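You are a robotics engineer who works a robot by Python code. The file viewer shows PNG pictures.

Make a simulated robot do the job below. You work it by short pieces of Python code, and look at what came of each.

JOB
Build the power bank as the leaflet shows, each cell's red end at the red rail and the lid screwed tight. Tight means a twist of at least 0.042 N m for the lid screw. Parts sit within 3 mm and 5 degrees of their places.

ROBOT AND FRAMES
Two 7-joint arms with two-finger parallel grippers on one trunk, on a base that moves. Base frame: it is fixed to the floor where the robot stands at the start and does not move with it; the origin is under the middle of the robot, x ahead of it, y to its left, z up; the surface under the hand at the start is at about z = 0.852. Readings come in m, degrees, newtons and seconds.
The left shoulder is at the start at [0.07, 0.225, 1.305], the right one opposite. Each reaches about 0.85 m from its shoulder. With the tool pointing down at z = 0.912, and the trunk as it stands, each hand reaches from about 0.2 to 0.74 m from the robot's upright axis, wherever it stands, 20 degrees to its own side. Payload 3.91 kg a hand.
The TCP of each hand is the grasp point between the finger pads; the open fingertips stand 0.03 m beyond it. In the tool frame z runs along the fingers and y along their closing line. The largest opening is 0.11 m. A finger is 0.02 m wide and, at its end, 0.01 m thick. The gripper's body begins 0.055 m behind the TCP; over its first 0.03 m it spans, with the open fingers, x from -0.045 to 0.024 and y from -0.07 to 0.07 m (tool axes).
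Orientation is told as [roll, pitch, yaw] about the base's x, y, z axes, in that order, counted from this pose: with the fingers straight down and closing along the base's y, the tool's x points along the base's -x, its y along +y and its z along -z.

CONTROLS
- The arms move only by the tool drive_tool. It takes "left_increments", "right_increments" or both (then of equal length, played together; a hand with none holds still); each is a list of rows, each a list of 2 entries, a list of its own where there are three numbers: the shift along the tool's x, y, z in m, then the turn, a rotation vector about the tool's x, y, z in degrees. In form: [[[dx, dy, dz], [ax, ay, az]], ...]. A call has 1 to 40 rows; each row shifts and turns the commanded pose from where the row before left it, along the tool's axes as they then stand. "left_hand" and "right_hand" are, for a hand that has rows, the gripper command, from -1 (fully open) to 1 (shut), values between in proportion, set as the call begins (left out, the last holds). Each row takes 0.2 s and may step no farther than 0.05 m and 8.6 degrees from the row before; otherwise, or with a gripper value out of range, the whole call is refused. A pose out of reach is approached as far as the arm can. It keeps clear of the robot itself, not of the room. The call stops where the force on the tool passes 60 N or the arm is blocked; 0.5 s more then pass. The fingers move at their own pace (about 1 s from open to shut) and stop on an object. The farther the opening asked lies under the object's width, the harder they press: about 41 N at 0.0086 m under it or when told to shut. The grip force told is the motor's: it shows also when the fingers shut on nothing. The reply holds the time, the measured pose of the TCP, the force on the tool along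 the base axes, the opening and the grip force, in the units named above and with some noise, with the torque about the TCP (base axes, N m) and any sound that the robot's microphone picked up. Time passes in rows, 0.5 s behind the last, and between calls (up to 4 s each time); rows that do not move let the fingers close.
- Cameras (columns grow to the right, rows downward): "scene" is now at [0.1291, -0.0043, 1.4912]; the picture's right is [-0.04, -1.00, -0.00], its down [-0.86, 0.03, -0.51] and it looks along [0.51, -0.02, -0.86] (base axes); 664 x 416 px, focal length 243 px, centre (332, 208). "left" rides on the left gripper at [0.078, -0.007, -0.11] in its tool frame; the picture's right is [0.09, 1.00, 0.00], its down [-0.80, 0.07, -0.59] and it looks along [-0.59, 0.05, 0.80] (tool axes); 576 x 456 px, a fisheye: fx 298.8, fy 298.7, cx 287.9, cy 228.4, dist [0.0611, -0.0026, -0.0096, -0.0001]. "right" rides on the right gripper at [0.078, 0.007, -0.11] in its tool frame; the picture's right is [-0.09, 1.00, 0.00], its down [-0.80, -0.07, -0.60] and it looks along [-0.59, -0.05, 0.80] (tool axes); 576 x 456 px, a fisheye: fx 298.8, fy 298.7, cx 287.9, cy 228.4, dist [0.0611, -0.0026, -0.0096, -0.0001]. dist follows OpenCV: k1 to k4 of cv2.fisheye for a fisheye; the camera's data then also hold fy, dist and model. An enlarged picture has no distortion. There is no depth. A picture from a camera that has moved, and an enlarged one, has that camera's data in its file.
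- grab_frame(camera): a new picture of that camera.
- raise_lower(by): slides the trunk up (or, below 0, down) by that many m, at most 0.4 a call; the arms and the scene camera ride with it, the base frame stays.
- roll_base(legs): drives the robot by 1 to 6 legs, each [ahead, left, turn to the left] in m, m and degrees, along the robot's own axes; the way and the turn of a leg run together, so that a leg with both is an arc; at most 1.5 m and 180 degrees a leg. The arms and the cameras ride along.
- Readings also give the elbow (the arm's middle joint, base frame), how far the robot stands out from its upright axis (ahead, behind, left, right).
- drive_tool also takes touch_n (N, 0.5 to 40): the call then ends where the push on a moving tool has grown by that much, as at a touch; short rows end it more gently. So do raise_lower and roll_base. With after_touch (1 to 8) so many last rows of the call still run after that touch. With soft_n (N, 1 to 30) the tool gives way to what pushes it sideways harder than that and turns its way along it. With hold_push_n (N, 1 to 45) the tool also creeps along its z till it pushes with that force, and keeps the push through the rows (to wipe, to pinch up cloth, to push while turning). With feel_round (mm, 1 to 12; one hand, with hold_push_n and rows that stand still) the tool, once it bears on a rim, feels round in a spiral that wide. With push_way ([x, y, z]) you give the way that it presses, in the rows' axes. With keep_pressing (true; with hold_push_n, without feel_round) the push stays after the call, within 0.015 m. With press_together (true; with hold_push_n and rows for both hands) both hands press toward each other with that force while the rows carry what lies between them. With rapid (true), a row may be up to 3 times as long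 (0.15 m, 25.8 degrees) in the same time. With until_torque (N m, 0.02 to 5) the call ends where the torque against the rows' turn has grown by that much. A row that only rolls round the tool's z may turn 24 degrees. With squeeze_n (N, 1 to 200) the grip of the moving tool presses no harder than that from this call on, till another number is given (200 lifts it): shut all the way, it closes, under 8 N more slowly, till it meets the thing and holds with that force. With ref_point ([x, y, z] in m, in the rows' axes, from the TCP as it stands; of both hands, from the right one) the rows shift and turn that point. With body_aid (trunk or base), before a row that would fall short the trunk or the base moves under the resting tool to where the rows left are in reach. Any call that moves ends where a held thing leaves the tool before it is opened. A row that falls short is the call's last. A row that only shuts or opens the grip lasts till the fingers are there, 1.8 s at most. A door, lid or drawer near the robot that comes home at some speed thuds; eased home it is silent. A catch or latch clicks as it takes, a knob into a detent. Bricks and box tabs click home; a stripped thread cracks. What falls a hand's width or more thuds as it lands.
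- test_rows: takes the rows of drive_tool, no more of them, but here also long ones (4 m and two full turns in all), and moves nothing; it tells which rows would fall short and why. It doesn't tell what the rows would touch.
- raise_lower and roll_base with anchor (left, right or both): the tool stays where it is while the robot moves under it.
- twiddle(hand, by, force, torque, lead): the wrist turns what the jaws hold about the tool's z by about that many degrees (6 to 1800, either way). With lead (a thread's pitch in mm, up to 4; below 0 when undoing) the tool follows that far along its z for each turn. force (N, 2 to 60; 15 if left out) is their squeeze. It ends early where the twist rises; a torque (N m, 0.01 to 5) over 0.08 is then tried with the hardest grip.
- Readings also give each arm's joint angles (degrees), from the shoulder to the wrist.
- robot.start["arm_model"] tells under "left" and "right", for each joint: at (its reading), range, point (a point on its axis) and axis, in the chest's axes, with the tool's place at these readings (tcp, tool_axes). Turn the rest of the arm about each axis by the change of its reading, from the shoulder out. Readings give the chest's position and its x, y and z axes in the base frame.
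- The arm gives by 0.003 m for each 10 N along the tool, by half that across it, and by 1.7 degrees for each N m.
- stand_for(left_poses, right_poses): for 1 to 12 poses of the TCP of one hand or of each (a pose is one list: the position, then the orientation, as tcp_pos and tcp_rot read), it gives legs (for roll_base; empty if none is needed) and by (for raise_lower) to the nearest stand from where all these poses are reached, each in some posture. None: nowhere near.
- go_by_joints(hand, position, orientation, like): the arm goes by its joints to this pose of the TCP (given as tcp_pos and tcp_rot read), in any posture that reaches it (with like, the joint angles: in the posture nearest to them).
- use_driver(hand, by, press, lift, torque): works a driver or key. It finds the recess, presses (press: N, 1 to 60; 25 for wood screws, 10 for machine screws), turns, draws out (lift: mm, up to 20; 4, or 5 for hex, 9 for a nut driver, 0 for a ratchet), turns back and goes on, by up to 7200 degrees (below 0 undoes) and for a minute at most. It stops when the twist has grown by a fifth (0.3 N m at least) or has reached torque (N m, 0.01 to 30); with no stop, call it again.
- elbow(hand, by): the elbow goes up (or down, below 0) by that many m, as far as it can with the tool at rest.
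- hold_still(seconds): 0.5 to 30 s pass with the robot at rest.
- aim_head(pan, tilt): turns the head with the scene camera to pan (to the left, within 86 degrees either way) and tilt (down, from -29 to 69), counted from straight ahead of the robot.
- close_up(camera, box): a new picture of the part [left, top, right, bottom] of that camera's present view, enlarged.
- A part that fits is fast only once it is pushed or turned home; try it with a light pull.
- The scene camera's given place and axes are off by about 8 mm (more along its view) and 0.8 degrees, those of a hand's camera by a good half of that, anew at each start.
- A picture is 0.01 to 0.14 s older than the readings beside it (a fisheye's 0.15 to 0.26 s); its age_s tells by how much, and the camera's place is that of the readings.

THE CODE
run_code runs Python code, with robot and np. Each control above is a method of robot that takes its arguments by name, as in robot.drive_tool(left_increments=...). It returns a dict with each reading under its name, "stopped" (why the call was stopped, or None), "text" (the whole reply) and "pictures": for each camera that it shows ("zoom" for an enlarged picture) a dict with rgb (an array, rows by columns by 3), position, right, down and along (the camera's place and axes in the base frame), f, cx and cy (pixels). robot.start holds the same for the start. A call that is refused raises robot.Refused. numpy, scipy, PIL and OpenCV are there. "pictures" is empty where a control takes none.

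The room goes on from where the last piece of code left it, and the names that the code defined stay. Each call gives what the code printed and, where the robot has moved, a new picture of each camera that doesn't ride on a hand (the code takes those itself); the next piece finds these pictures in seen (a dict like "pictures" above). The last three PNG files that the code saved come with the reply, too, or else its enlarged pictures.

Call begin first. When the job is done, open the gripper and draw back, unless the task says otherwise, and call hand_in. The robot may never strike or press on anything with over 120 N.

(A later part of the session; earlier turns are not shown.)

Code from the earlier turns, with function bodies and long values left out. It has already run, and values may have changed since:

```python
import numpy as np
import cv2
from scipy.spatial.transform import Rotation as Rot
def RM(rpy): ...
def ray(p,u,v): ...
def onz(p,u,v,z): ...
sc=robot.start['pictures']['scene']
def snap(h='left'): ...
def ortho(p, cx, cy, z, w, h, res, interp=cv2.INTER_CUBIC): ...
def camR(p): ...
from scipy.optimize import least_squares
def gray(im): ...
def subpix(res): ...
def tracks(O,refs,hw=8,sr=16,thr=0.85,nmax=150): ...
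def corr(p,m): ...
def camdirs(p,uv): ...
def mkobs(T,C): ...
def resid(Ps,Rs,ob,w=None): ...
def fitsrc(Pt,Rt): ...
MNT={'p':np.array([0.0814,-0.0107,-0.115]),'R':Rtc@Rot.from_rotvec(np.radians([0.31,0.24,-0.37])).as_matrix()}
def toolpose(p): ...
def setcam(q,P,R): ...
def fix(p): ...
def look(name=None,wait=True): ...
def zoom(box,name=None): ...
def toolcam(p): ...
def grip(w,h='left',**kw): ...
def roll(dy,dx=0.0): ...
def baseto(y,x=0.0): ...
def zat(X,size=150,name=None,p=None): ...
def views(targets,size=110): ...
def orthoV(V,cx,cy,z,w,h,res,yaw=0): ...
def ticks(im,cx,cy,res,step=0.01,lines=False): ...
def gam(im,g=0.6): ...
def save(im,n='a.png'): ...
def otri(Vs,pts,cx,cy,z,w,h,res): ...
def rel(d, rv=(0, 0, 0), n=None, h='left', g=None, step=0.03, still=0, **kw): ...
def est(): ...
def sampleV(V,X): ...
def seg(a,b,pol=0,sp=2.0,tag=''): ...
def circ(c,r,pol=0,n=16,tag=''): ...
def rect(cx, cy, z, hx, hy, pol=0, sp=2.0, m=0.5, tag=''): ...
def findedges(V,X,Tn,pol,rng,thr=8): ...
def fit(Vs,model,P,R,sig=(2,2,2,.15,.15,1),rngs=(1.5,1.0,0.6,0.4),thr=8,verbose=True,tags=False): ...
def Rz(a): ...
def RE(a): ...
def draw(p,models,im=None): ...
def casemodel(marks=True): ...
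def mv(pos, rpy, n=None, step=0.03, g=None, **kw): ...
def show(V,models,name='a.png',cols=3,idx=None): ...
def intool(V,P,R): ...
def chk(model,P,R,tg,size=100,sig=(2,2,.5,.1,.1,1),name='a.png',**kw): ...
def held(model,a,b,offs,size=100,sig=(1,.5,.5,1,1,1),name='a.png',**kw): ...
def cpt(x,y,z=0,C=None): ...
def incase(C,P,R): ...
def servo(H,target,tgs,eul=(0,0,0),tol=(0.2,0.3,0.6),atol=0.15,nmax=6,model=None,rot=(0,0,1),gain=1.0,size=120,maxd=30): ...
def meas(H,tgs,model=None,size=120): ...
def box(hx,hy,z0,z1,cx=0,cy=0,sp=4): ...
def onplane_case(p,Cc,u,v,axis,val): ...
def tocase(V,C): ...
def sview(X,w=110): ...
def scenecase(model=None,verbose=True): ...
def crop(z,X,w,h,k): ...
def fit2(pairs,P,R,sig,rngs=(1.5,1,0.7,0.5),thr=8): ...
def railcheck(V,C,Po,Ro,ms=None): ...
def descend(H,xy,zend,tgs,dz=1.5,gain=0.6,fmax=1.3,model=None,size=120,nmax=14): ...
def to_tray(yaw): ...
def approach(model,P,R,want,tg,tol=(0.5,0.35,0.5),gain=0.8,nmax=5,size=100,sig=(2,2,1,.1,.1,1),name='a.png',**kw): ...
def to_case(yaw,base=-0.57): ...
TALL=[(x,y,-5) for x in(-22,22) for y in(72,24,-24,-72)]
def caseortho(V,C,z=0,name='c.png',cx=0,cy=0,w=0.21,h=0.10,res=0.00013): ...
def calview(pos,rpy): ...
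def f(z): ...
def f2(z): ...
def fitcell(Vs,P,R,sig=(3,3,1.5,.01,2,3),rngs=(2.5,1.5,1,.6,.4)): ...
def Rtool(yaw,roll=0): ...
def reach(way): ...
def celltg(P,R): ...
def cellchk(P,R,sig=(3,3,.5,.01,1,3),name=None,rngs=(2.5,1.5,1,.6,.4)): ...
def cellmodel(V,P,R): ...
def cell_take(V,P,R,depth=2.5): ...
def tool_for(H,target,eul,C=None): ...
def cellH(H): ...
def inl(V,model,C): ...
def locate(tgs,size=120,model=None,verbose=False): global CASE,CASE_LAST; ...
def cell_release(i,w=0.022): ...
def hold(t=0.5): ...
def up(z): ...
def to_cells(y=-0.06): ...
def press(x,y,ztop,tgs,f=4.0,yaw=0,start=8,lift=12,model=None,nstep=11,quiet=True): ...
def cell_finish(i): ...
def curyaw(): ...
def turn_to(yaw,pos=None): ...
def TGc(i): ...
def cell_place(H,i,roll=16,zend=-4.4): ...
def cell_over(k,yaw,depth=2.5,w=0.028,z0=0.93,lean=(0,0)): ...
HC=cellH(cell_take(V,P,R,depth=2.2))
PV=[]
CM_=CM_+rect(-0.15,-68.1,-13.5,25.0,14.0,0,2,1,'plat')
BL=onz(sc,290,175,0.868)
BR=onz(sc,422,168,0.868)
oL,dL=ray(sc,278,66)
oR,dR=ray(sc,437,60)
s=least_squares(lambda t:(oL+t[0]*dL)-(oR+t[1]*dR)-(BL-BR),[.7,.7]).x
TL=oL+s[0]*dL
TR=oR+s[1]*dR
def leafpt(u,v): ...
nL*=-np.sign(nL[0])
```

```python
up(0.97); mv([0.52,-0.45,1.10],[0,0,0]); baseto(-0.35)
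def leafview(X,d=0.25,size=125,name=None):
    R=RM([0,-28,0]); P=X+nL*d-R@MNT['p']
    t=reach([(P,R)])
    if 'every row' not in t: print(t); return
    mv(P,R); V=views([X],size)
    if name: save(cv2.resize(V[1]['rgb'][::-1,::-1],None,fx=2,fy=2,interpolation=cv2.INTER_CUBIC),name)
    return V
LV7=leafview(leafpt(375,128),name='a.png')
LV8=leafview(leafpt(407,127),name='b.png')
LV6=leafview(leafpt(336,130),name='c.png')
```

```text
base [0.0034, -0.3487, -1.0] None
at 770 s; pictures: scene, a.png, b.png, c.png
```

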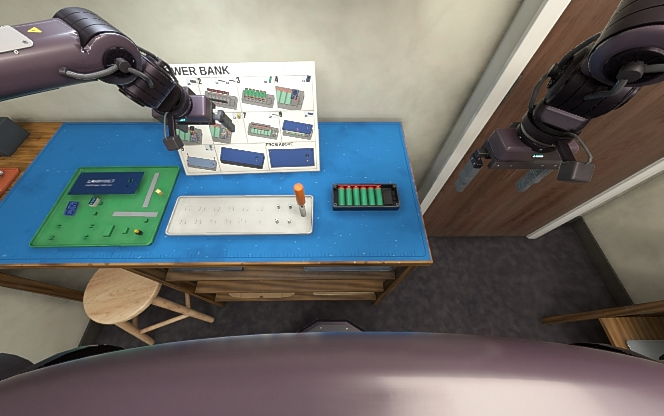

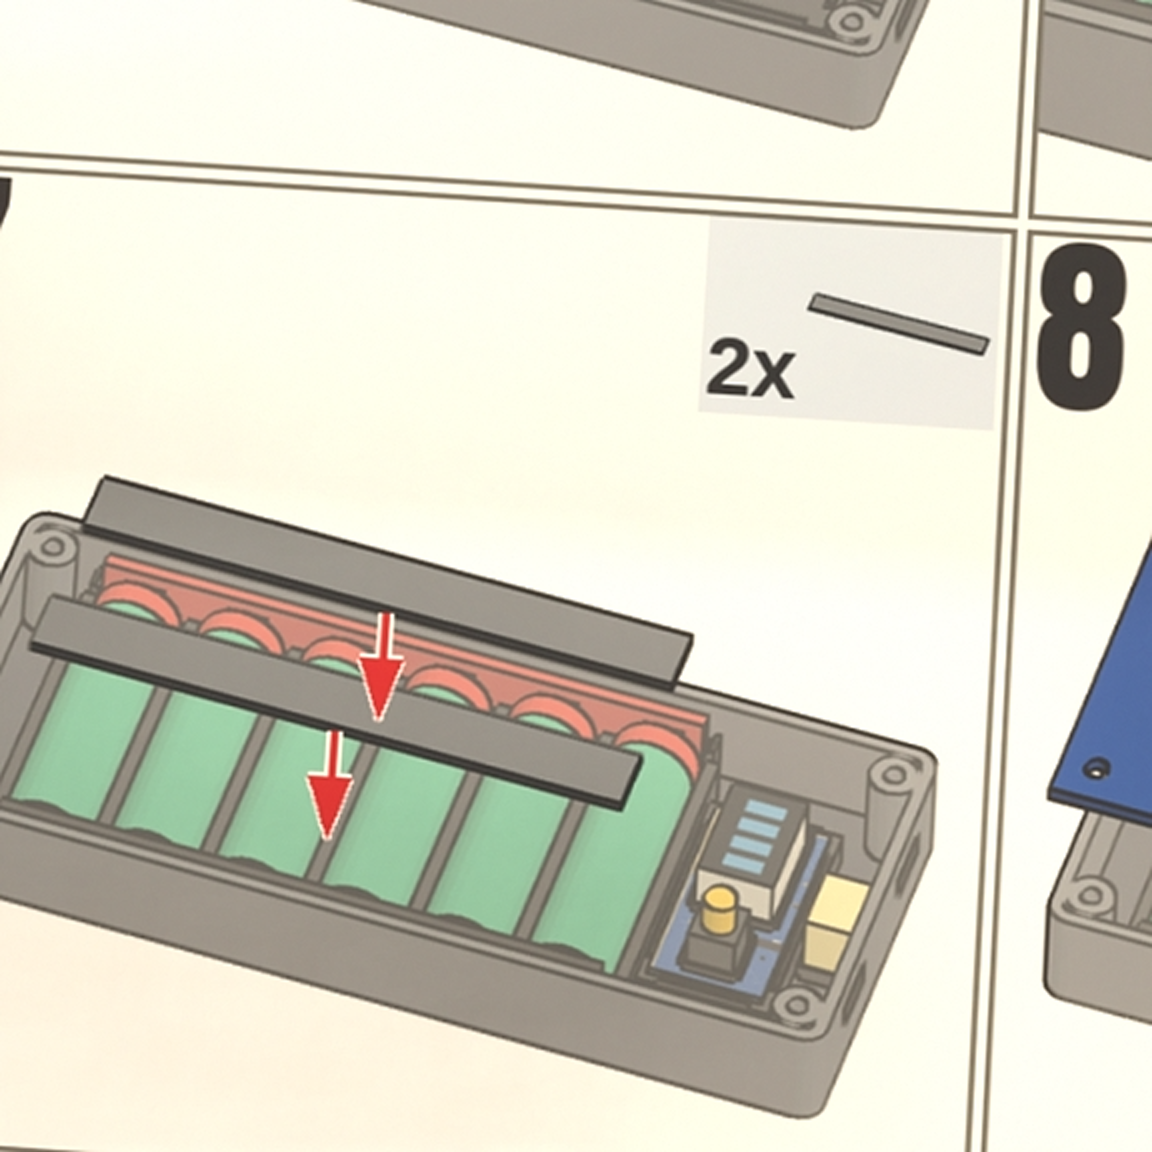

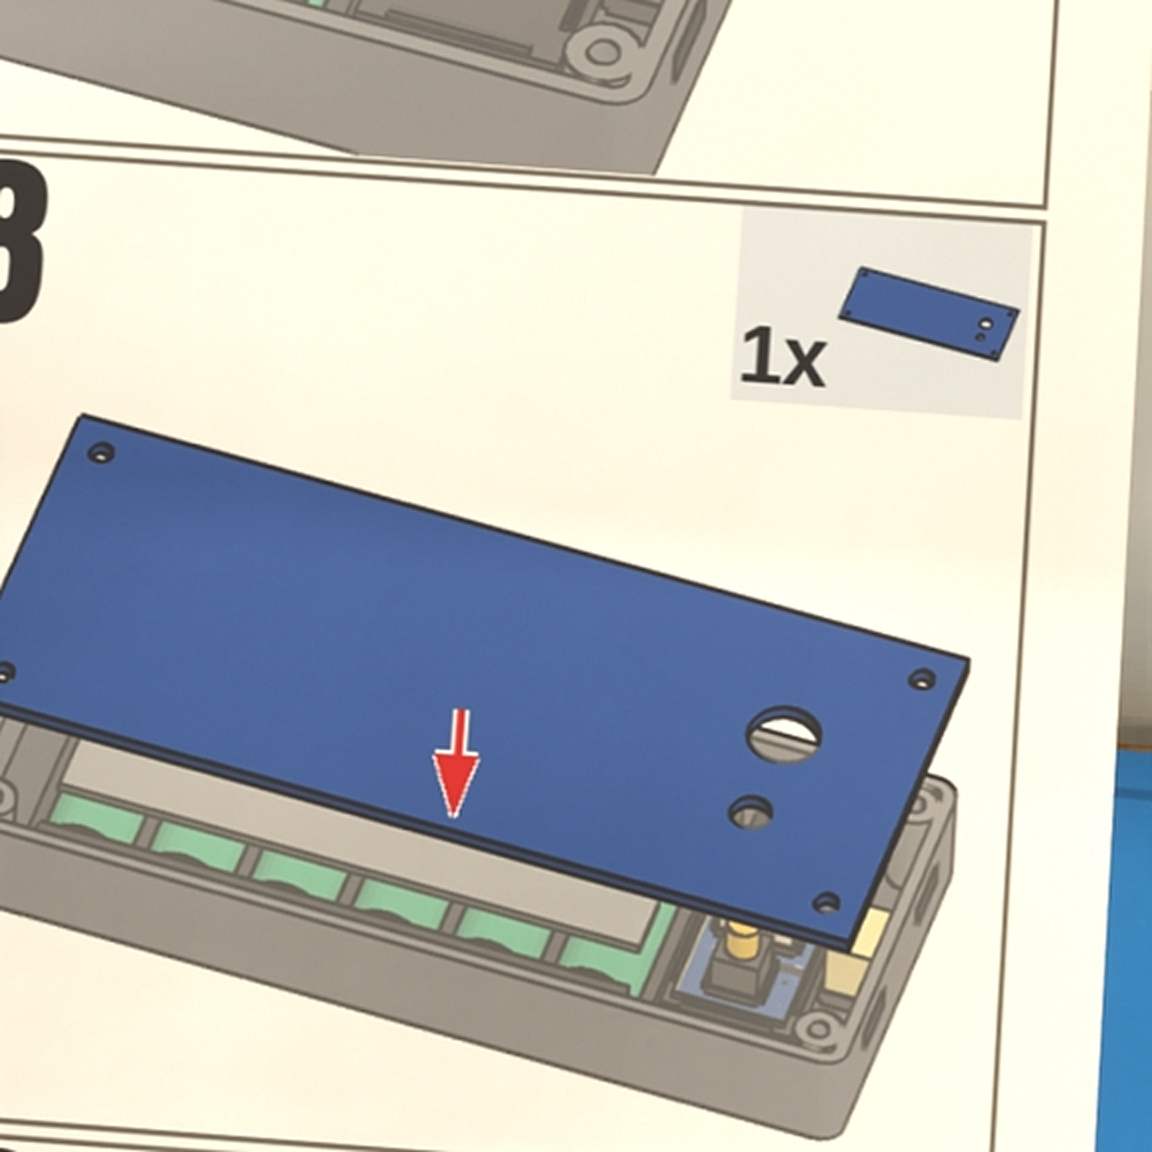

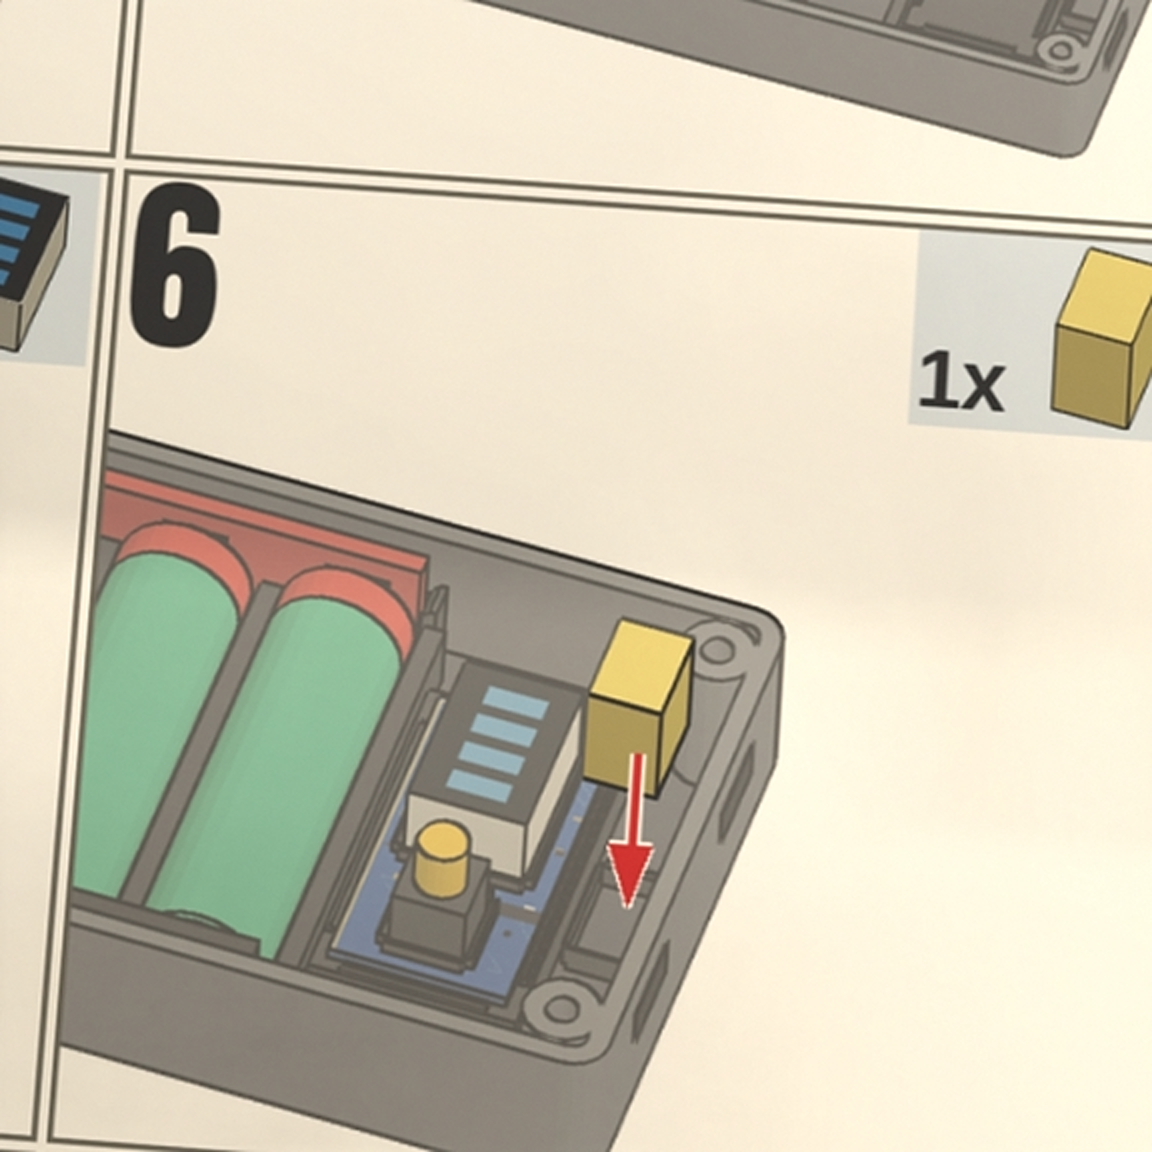

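```python
LV7=leafview(leafpt(372.5,130),size=150,name='a.png')
LV8=leafview(leafpt(405.5,129),size=150,name='b.png')
LV4=leafview(leafpt(407,99),size=140)
LV5=leafview(leafpt(302,134),size=140)
save(np.hstack([cv2.resize(V[1]['rgb'][::-1,::-1],None,fx=1.5,fy=1.5,interpolation=cv2.INTER_CUBIC) for V in (LV4,LV5)]),'c.png')
```

```text
at 780 s; pictures: scene, a.png, b.png, c.png
```

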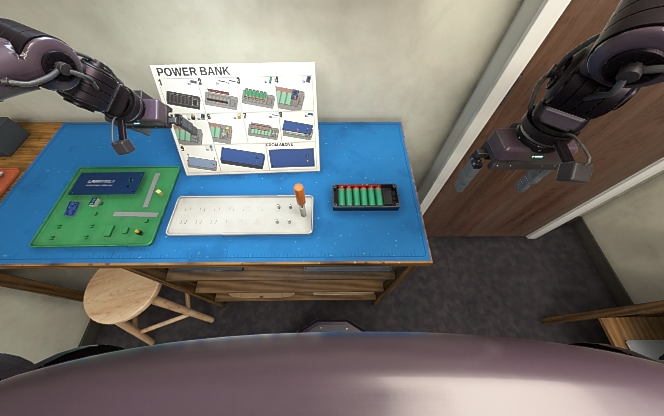

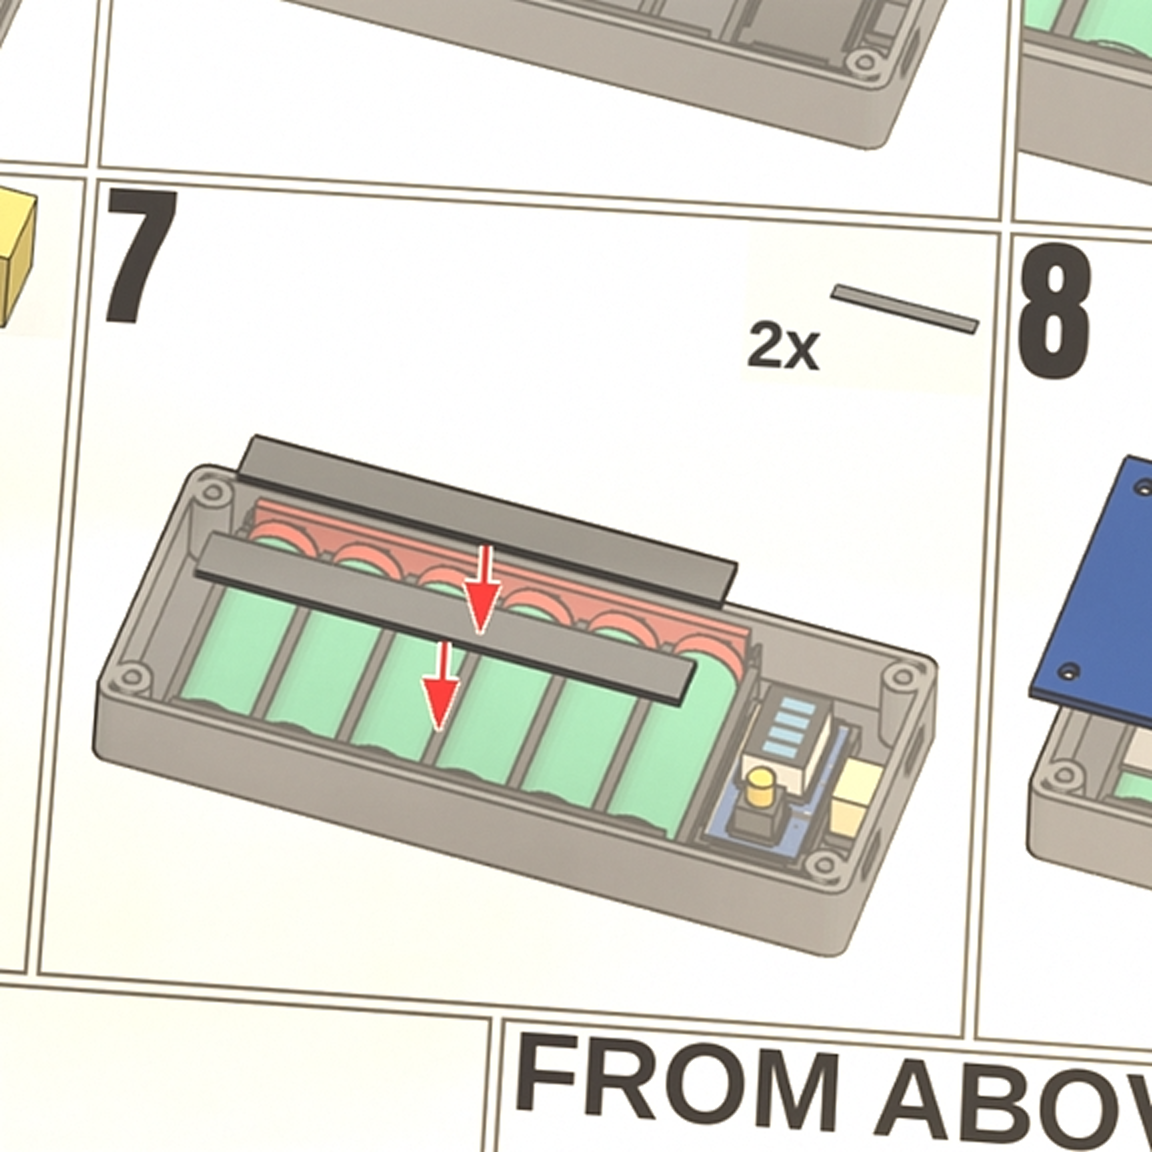

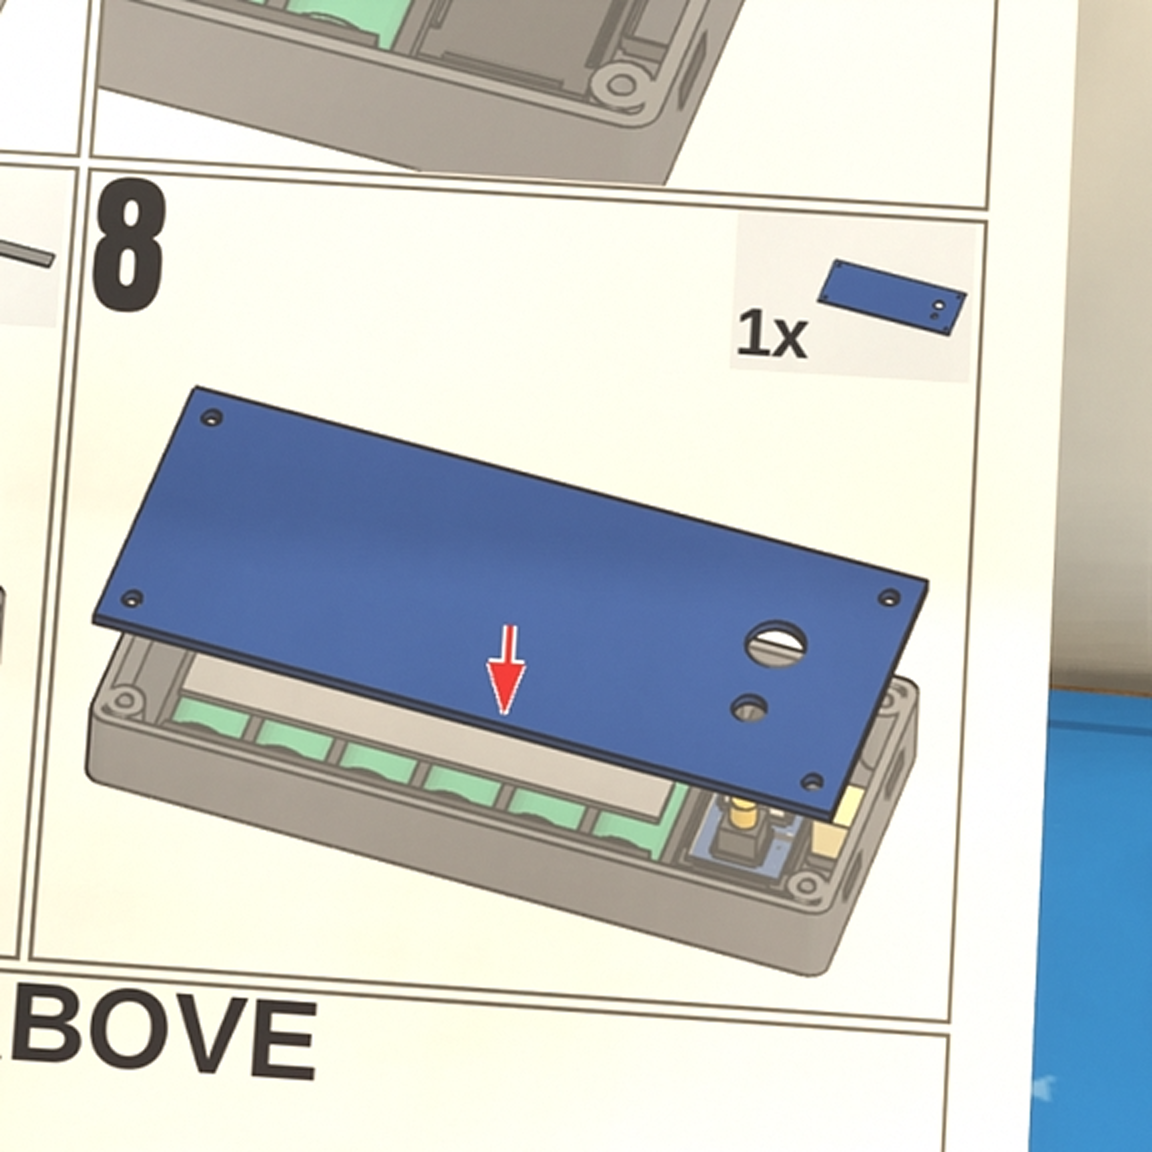

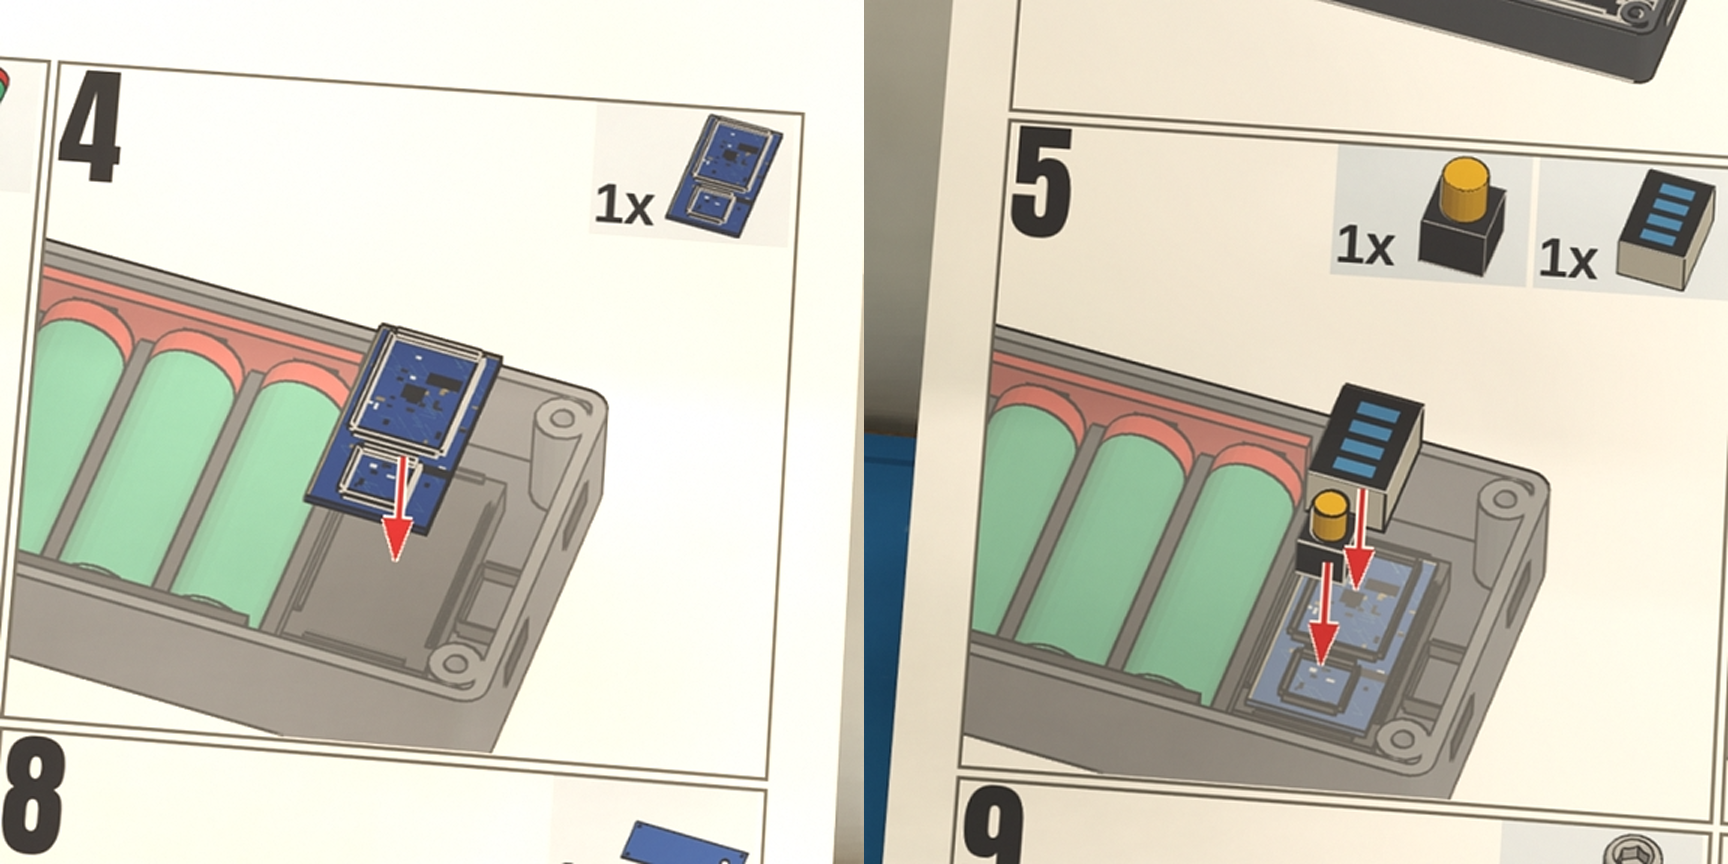

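```python
mv([0.50,0.08,1.10],[0,0,0]); baseto(0.0); grip(0.07)
BT=[[0.497,0.398,0.863],[0.517,0.346,0.865]]
BV=[]
for pos,yaw in(([0.53,0.40,0.935],0),([0.50,0.37,0.935],-45),([0.497,0.385,0.935],-90),([0.485,0.39,0.935],-178)):
    turn_to(yaw,pos) if abs(yaw-curyaw())>30 else mv(pos,[0,0,yaw]); BV.append(views(BT,100))
save(np.vstack([np.hstack([V[1]['rgb'] for V in BV[:2]]),np.hstack([V[1]['rgb'] for V in BV[2:]])]),'a.png')
BA=(0.503,0.378,0.863,0.10,0.075,0.000125)
ims=[ticks(orthoV(V,*BA),BA[0],BA[1],BA[5]) for V in BV]
save(np.vstack([np.hstack(ims[:2]),np.hstack(ims[2:])]),'b.png')
```

```text
base [-0.0113, 0.0043, 0.4] None
at 800 s; pictures: scene, a.png, b.png
```

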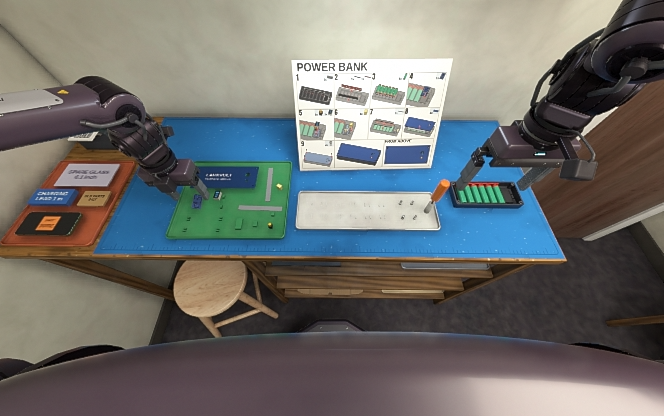

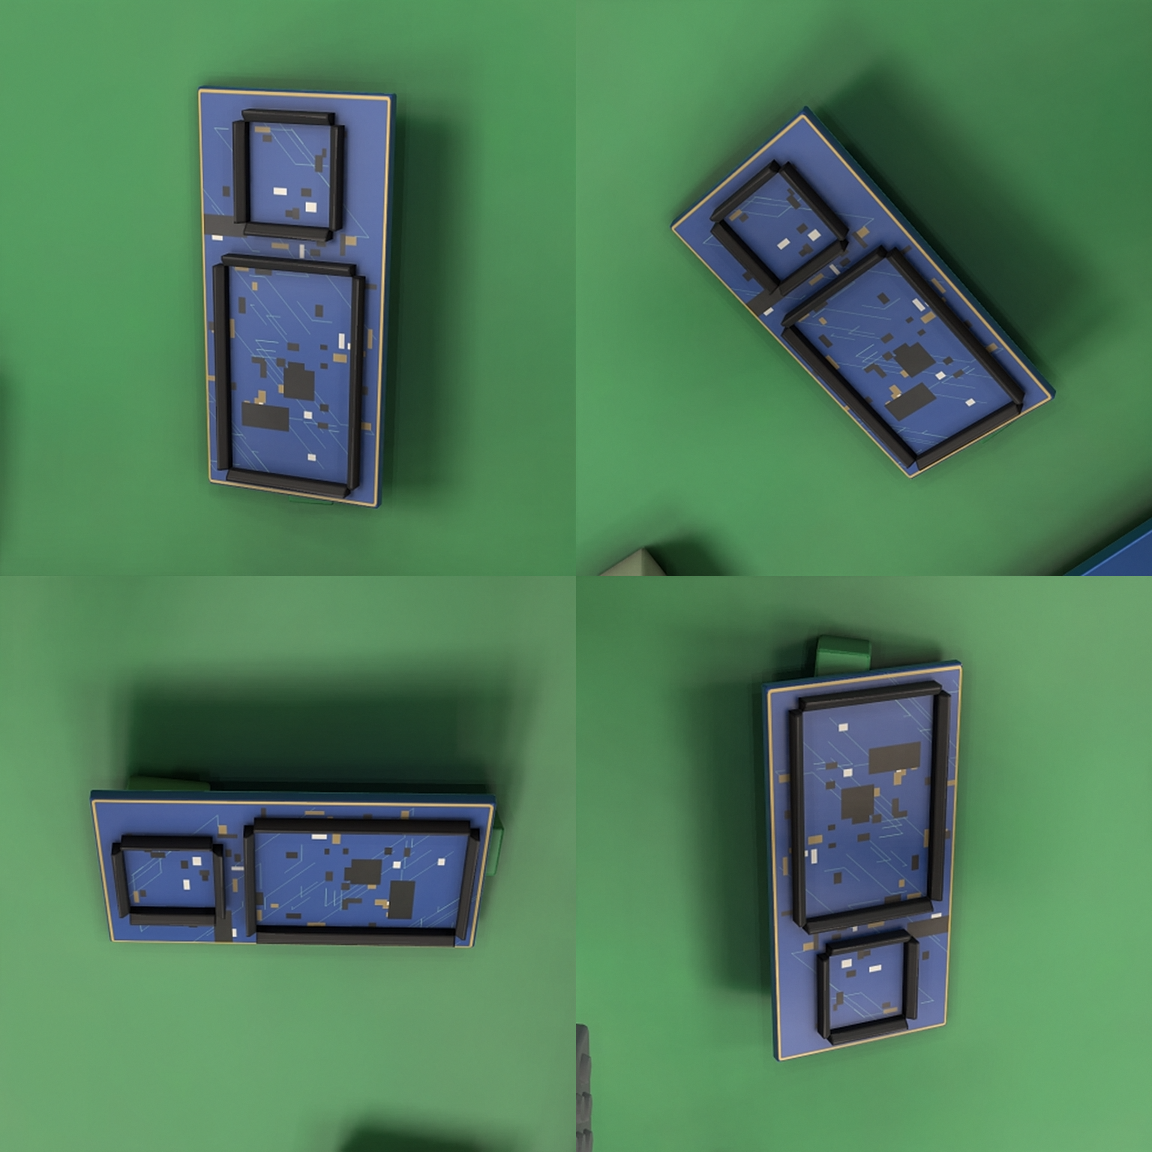

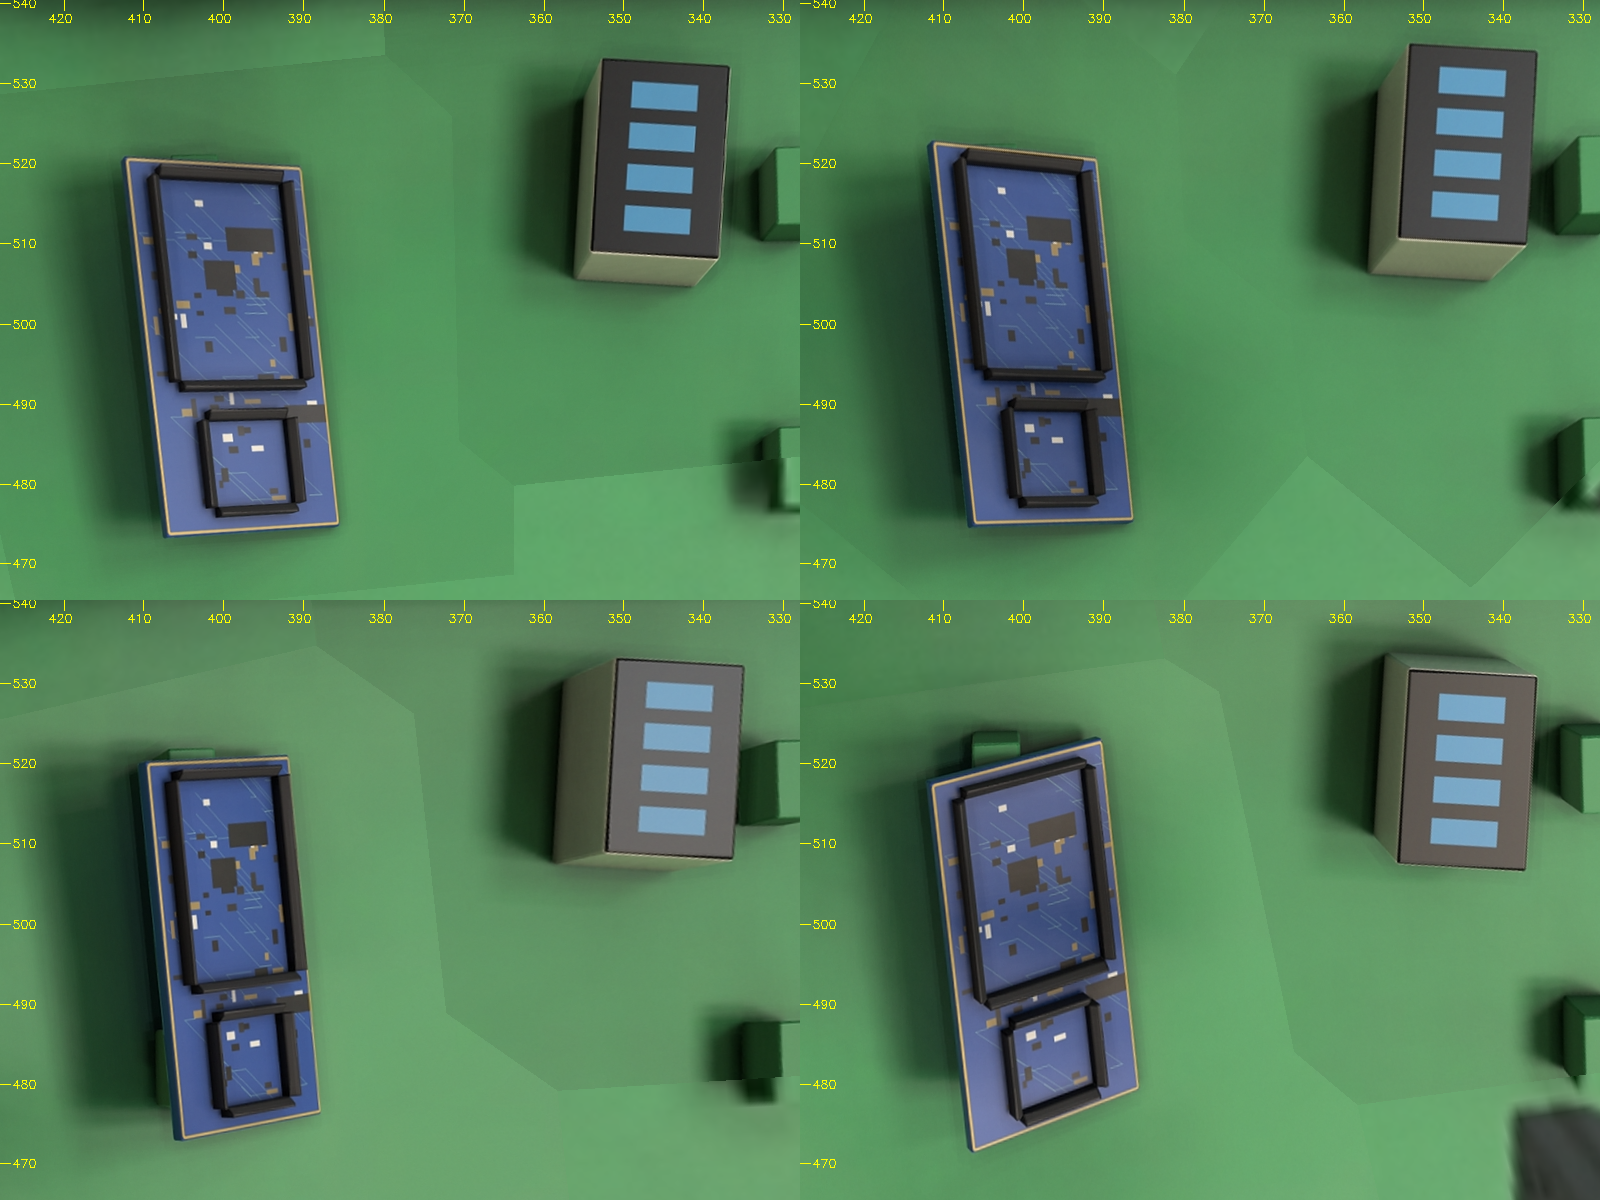

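```python
def oba(Vs,F,A):
    cx,cy,z,w,h,res=A; W=int(round(w/res));H=int(round(h/res)); ti=[];ci=[];dd=[]; keys=list(F)
    for i,k in enumerate(keys):
        for j,q in enumerate(F[k]):
            if q is None: continue
            X=np.array([cx-(q[1]-(H-1)/2)*res,cy-(q[0]-(W-1)/2)*res,z]); d=X-Vs[j][0]['position']; ti.append(i);ci.append(j);dd.append(d/np.linalg.norm(d))
    ob=(np.array(ti),np.array(ci),np.array(dd)); P0=np.array([V[0]['position'] for V in Vs]); N=len(Vs)
    def g(x):
        y=x.reshape(N,6); return resid(P0+y[:,:3],Rot.from_rotvec(y[:,3:]).as_matrix(),ob)
    x=least_squares(lambda x:np.r_[g(x)[0].ravel()/0.15,(x.reshape(N,6)/[.0005,.0005,.0005,.0012,.0012,.0012]).ravel()],np.zeros(6*N),x_scale=.001,loss='soft_l1').x
    e,X=g(x); y=x.reshape(N,6); out=[]
    for j,V in enumerate(Vs):
        G=Rot.from_rotvec(y[j,3:]).as_matrix(); W_=[]
        for p in V:
            q=dict(p); q['position']=p['position']+y[j,:3]
            for k in('right','down','along'): q[k]=G@p[k]
            W_.append(q)
        out.append(W_)
    for i,k in enumerate(keys): print(k,(X[i]*1000).round(2),np.abs(e[ob[0]==i]).max().round(2))
    return dict(zip(keys,X)),out
F=dict(FL=[(127,159),(134,143),(148,164),(132,186)],FR=[(301,168),(296,160),(288,158),(300,141)],NL=[(169,534),(175,523),(184,537),(174,549)],NR=[(338,523),(332,519),(319,511),(337,486)],
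w1=[(199,203),(201,191),(206,202),(202,208)],w2=[(257,448),(257,440),(255,443),(260,437)],
gFL=[(603,59),(610,44),(617,59),(610,70)],gFR=[(729,67),(737,52),(744,66),(737,77)],gNL=[(591,251),(598,238),(605,252),(598,262)],gNR=[(718,258),(727,243),(733,259),(725,269)],
gbNL=[(574,278),(569,273),(554,262),(573,231)],post=[(172,157),None,(168,150),(173,143)])
XB,BV2=oba(BV,F,BA)
ex=(XB['FL']+XB['FR']-XB['NL']-XB['NR'])/2; ey=(XB['FL']+XB['NL']-XB['FR']-XB['NR'])/2; print(np.linalg.norm(ex),np.linalg.norm(ey))
ex/=np.linalg.norm(ex); ez=np.cross(ex,ey); ez/=np.linalg.norm(ez); RB=np.stack([ex,np.cross(ez,ex),ez],1); PB=(XB['FL']+XB['FR']+XB['NL']+XB['NR'])/4
print(PB,Rot.from_matrix(RB).as_euler('xyz',degrees=True),'post in board',RB.T@(XB['post']-PB)*1000)
BVb=[tocase(V,(PB,RB)) for V in BV2]
save(np.hstack([ticks(gam(orthoV(V,0,0,0,0.032,0.054,0.00007)),0,0,0.00007,0.005) for V in BVb]),'a.png')
for V in BVb: print(V[0]['position']*1000)
```

```text
FL [518.83 411.35 869.52] 0.08
FR [521.7  390.29 858.86] 0.14
NL [473.7  406.32 867.01] 0.11
NR [476.47 385.37 856.46] 0.08
w1 [514.97 402.91 865.23] 0.09
w2 [485.21 395.67 861.9 ] 0.09
gFL [532.27 353.   866.63] 0.12
gFR [531.38 337.4  866.5 ] 0.12
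gNL [508.66 354.41 866.43] 0.1
gNR [507.82 338.81 866.63] 0.12
gbNL [508.87 354.3  854.89] 0.28
post [522.1  406.53 861.63] 0.03
0.045518954768632706 0.023699060355485906
[0.4977 0.3983 0.863 ] [26.604  -3.0916  6.289 ] post in board [25.0659  3.685  -4.8537]
[-37.8581  82.3627 170.6127]
[-51.6983 109.2417 157.5926]
[  4.5832 144.3318 135.9211]
[ 78.6844  78.687  163.4417]
at 800 s; pictures: a.png
```

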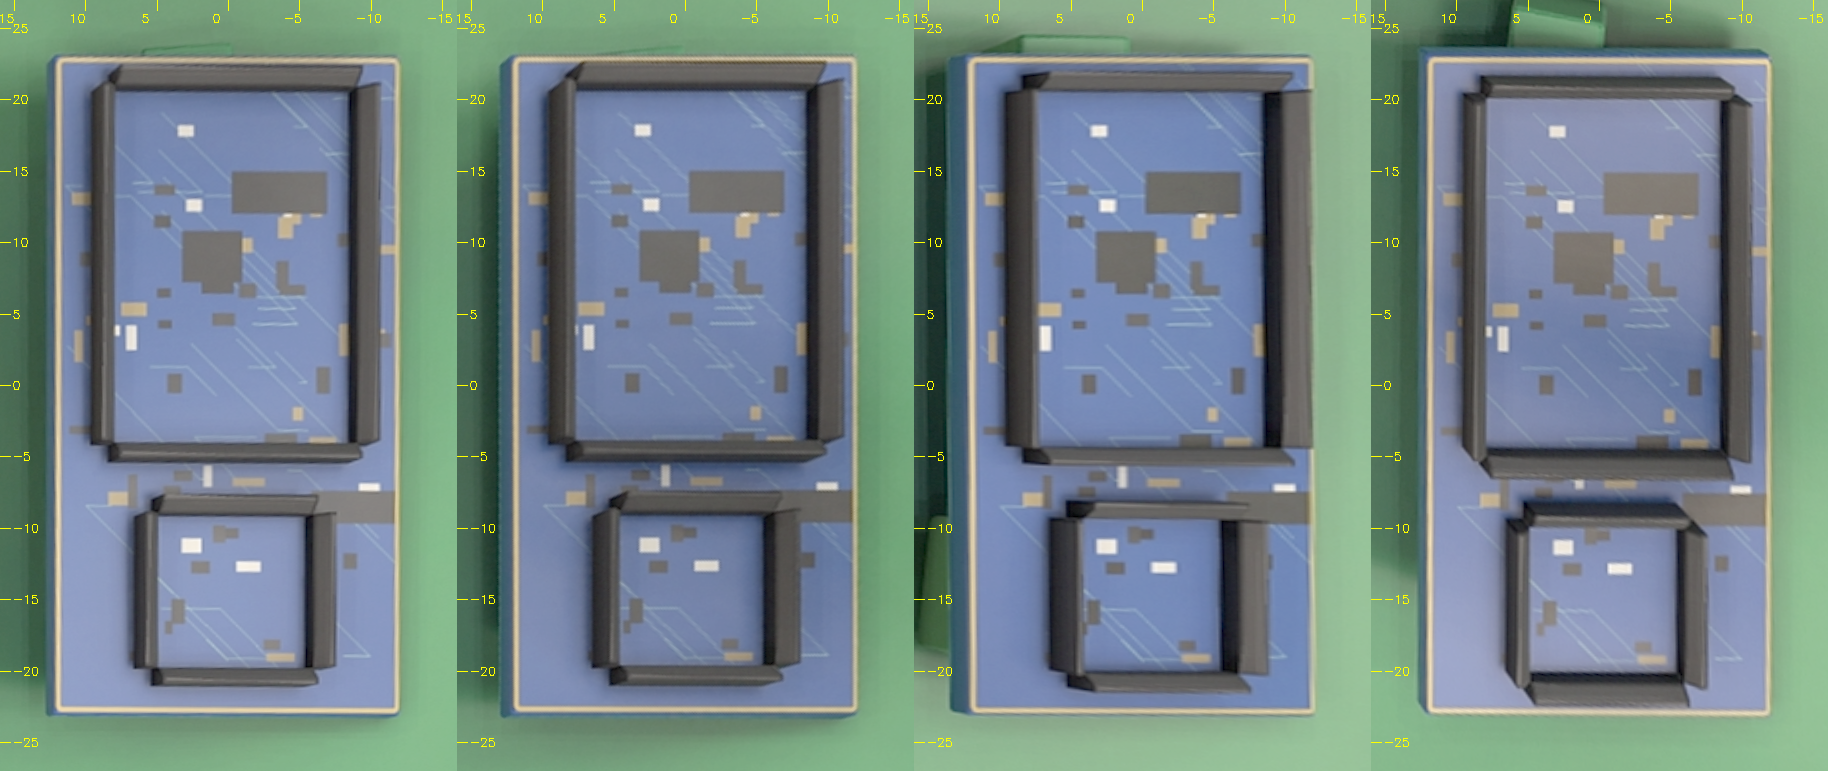

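```python
def prect(u0,u1,v0,v1,pol,tag,sp=0.6):
    return rect((385-(v0+v1)/2)*.07,(228-(u0+u1)/2)*.07,0,(v1-v0)*.035,(u1-u0)*.035,pol,sp,0.25,tag)
BOARD=prect(178,194,124,137,1,'w')+prect(186,202,199,211,1,'w')+prect(232,327,171,214,-1,'d',1)+[q for q in prect(182,242,231,283,-1,'d',1) if q[3]!='d-x']+prect(182,201,538,553,1,'w')+prect(236,260,561,572,1,'w')+prect(126,136,325,349,1,'w')+rect(0,0,0,22.57,11.62,-1,1.0,0.8,'gold')
for V in BV: fit([V],BOARD,PB,RB,sig=(2,2,2,1,1,1),rngs=(1,.7,.5,.3),tags=True)
grip(0.052)
RtB=RB@RM([0,0,-90]); PtB=PB+RB@np.array([0.0003,0,0.0305])
mv([0.49,0.385,0.95],[0,0,-130]); mv([0.495,0.38,0.95],[0,0,-84])
print(reach([(PtB+RB[:,2]*0.03,RtB),(PtB,RtB)]))
mv(PtB+RB[:,2]*0.03,RtB); mv(PtB+RB[:,2]*0.008,RtB,step=0.008)
def btg(P,R): return [P+R@np.array([s,0,0]) for s in(-0.011,0.011)]
V,P,R=chk(BOARD,PB,RB,btg(PB,RB),96,sig=(2,2,2,1,1,1),rngs=(1.5,1,.7,.5,.3),tags=True); print(Rot.from_matrix(V[0]['Rt'].T@R@RM([0,0,-90])).as_rotvec()*57.3)
```

```text
fit [497.29 398.51 862.12] [26.43 -2.75  6.21] inliers 204 / 204 med 0.007
{'d+x': (0.0, 11), 'd+y': (0.0, 7), 'd-x': (0.04, 7), 'd-y': (-0.01, 7), 'gold+x': (0.01, 22), 'gold+y': (-0.01, 44), 'gold-x': (0.01, 22), 'gold-y': (0.0, 44), 'w+x': (0.03, 10), 'w+y': (0.02, 10), 'w-x': (0.01, 10), 'w-y': (-0.05, 10)}
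fit [498.17 398.42 863.46] [26.42 -3.07  6.4 ] inliers 203 / 204 med 0.006
{'d+x': (0.02, 11), 'd+y': (0.0, 7), 'd-x': (0.0, 7), 'd-y': (-0.0, 7), 'gold+x': (-0.03, 22), 'gold+y': (-0.0, 44), 'gold-x': (0.01, 22), 'gold-y': (0.0, 43), 'w+x': (0.04, 10), 'w+y': (0.01, 10), 'w-x': (-0.0, 10), 'w-y': (-0.03, 10)}
fit [497.5  398.37 863.12] [26.37 -2.92  6.34] inliers 201 / 204 med 0.017
{'d+x': (0.01, 11), 'd+y': (-0.0, 7), 'd-x': (0.04, 7), 'd-y': (0.03, 7), 'gold+x': (-0.01, 22), 'gold+y': (-0.0, 44), 'gold-x': (0.01, 22), 'gold-y': (-0.08, 44), 'w+x': (0.05, 10), 'w+y': (0.0, 10), 'w-x': (-0.01, 10), 'w-y': (-0.02, 10)}
fit [497.76 398.11 862.99] [26.38 -3.    6.24] inliers 204 / 204 med 0.009
{'d+x': (0.01, 11), 'd+y': (-0.0, 7), 'd-x': (0.0, 7), 'd-y': (-0.0, 7), 'gold+x': (-0.02, 22), 'gold+y': (-0.0, 44), 'gold-x': (0.02, 22), 'gold-y': (0.0, 44), 'w+x': (0.06, 10), 'w+y': (0.01, 10), 'w-x': (-0.04, 10), 'w-y': (-0.04, 10)}
every row is in reach
fit [498.67 397.82 863.49] [26.4  -3.12  6.13] inliers 204 / 204 med 0.009
{'d+x': (0.01, 11), 'd+y': (0.0, 7), 'd-x': (0.01, 7), 'd-y': (-0.01, 7), 'gold+x': (-0.0, 22), 'gold+y': (-0.01, 44), 'gold-x': (0.0, 22), 'gold-y': (-0.0, 44), 'w+x': (0.04, 10), 'w+y': (0.04, 10), 'w-x': (0.01, 10), 'w-y': (-0.05, 10)}
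hand [499.1 380.1 899.2] [  3.18  26.54 -82.14] obj in tool [-0.21 -0.19 39.85] F [-0.06, 0.19, 0.06] open 0.0517
[-0.3871 -0.1891  0.1572]
at 810 s; pictures: scene, a.png
```

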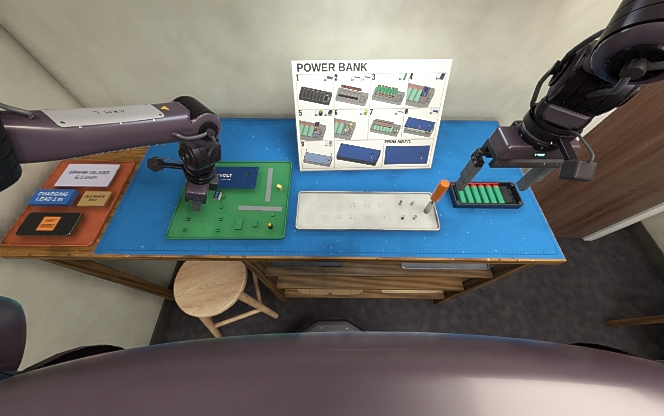

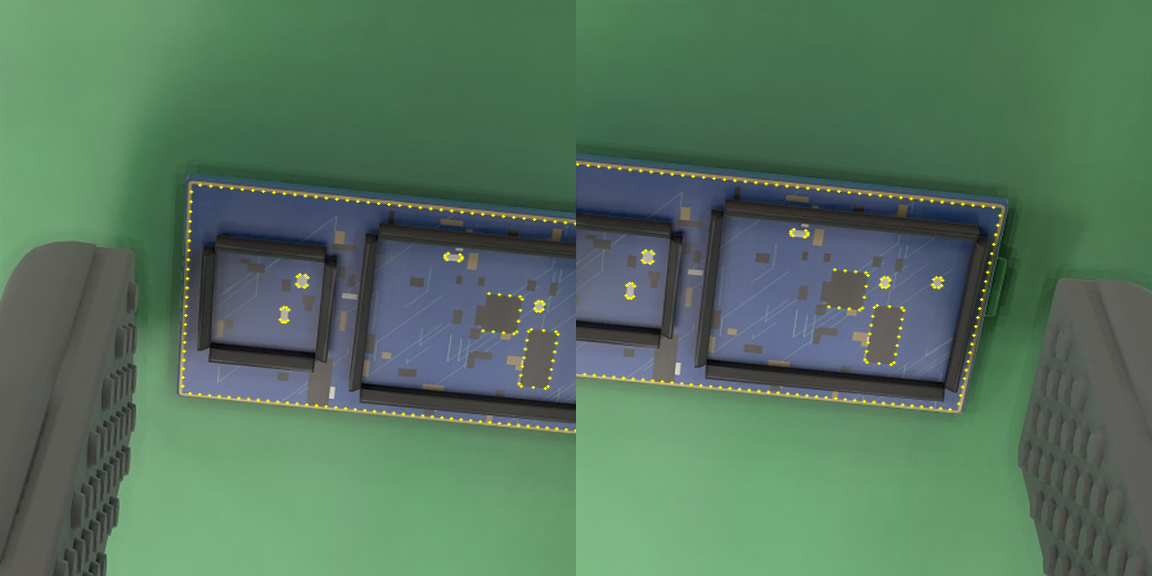

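```python
PB2,RB2=P,R
V,P,R=approach(BOARD,PB2,RB2,(0,-0.3,30.3),btg(PB2,RB2),tol=(0.8,0.5,0.35),gain=0.6,nmax=7,size=96,sig=(2,2,2,1,1,1),rngs=(1.5,1,.7,.5,.3))
```

```text
hand [499.  380.1 899.1] [  3.18  26.54 -82.14] obj in tool [-0.24 -0.15 39.82] F [-0.08, -0.3, -0.15] open 0.0517
    obj [498.6 397.8 863.4] [26.45 -3.14  6.11]
hand [498.2 384.2 890.7] [  3.19  26.54 -82.13] obj in tool [-0.28  0.31 30.24] F [-0.11, -0.3, -0.21] open 0.0517
    obj [498.3 397.6 863.6] [26.31 -3.17  6.09]
hand [498.2 384.3 890.7] [  3.19  26.54 -82.13] obj in tool [-0.3   0.28 30.32] F [-0.22, 0.0, -0.24] open 0.0517
    obj [498.4 397.6 863.5] [26.32 -3.18  6.1 ]
hand [498.2 385.2 889.8] [  3.23  26.55 -82.06] obj in tool [ 0.15  0.15 29.71] F [0.01, -0.15, 0.04] open 0.0517
    obj [498.2 398.7 863.4] [26.43 -3.18  6.16]
hand [498.4 385.1 890.1] [  3.23  26.55 -82.05] obj in tool [ 0.1  -0.07 29.99] F [-0.11, 0.16, -0.1] open 0.0517
    obj [498.2 398.7 863.4] [26.42 -3.19  6.16]
at 815 s; pictures: scene, a.png
```

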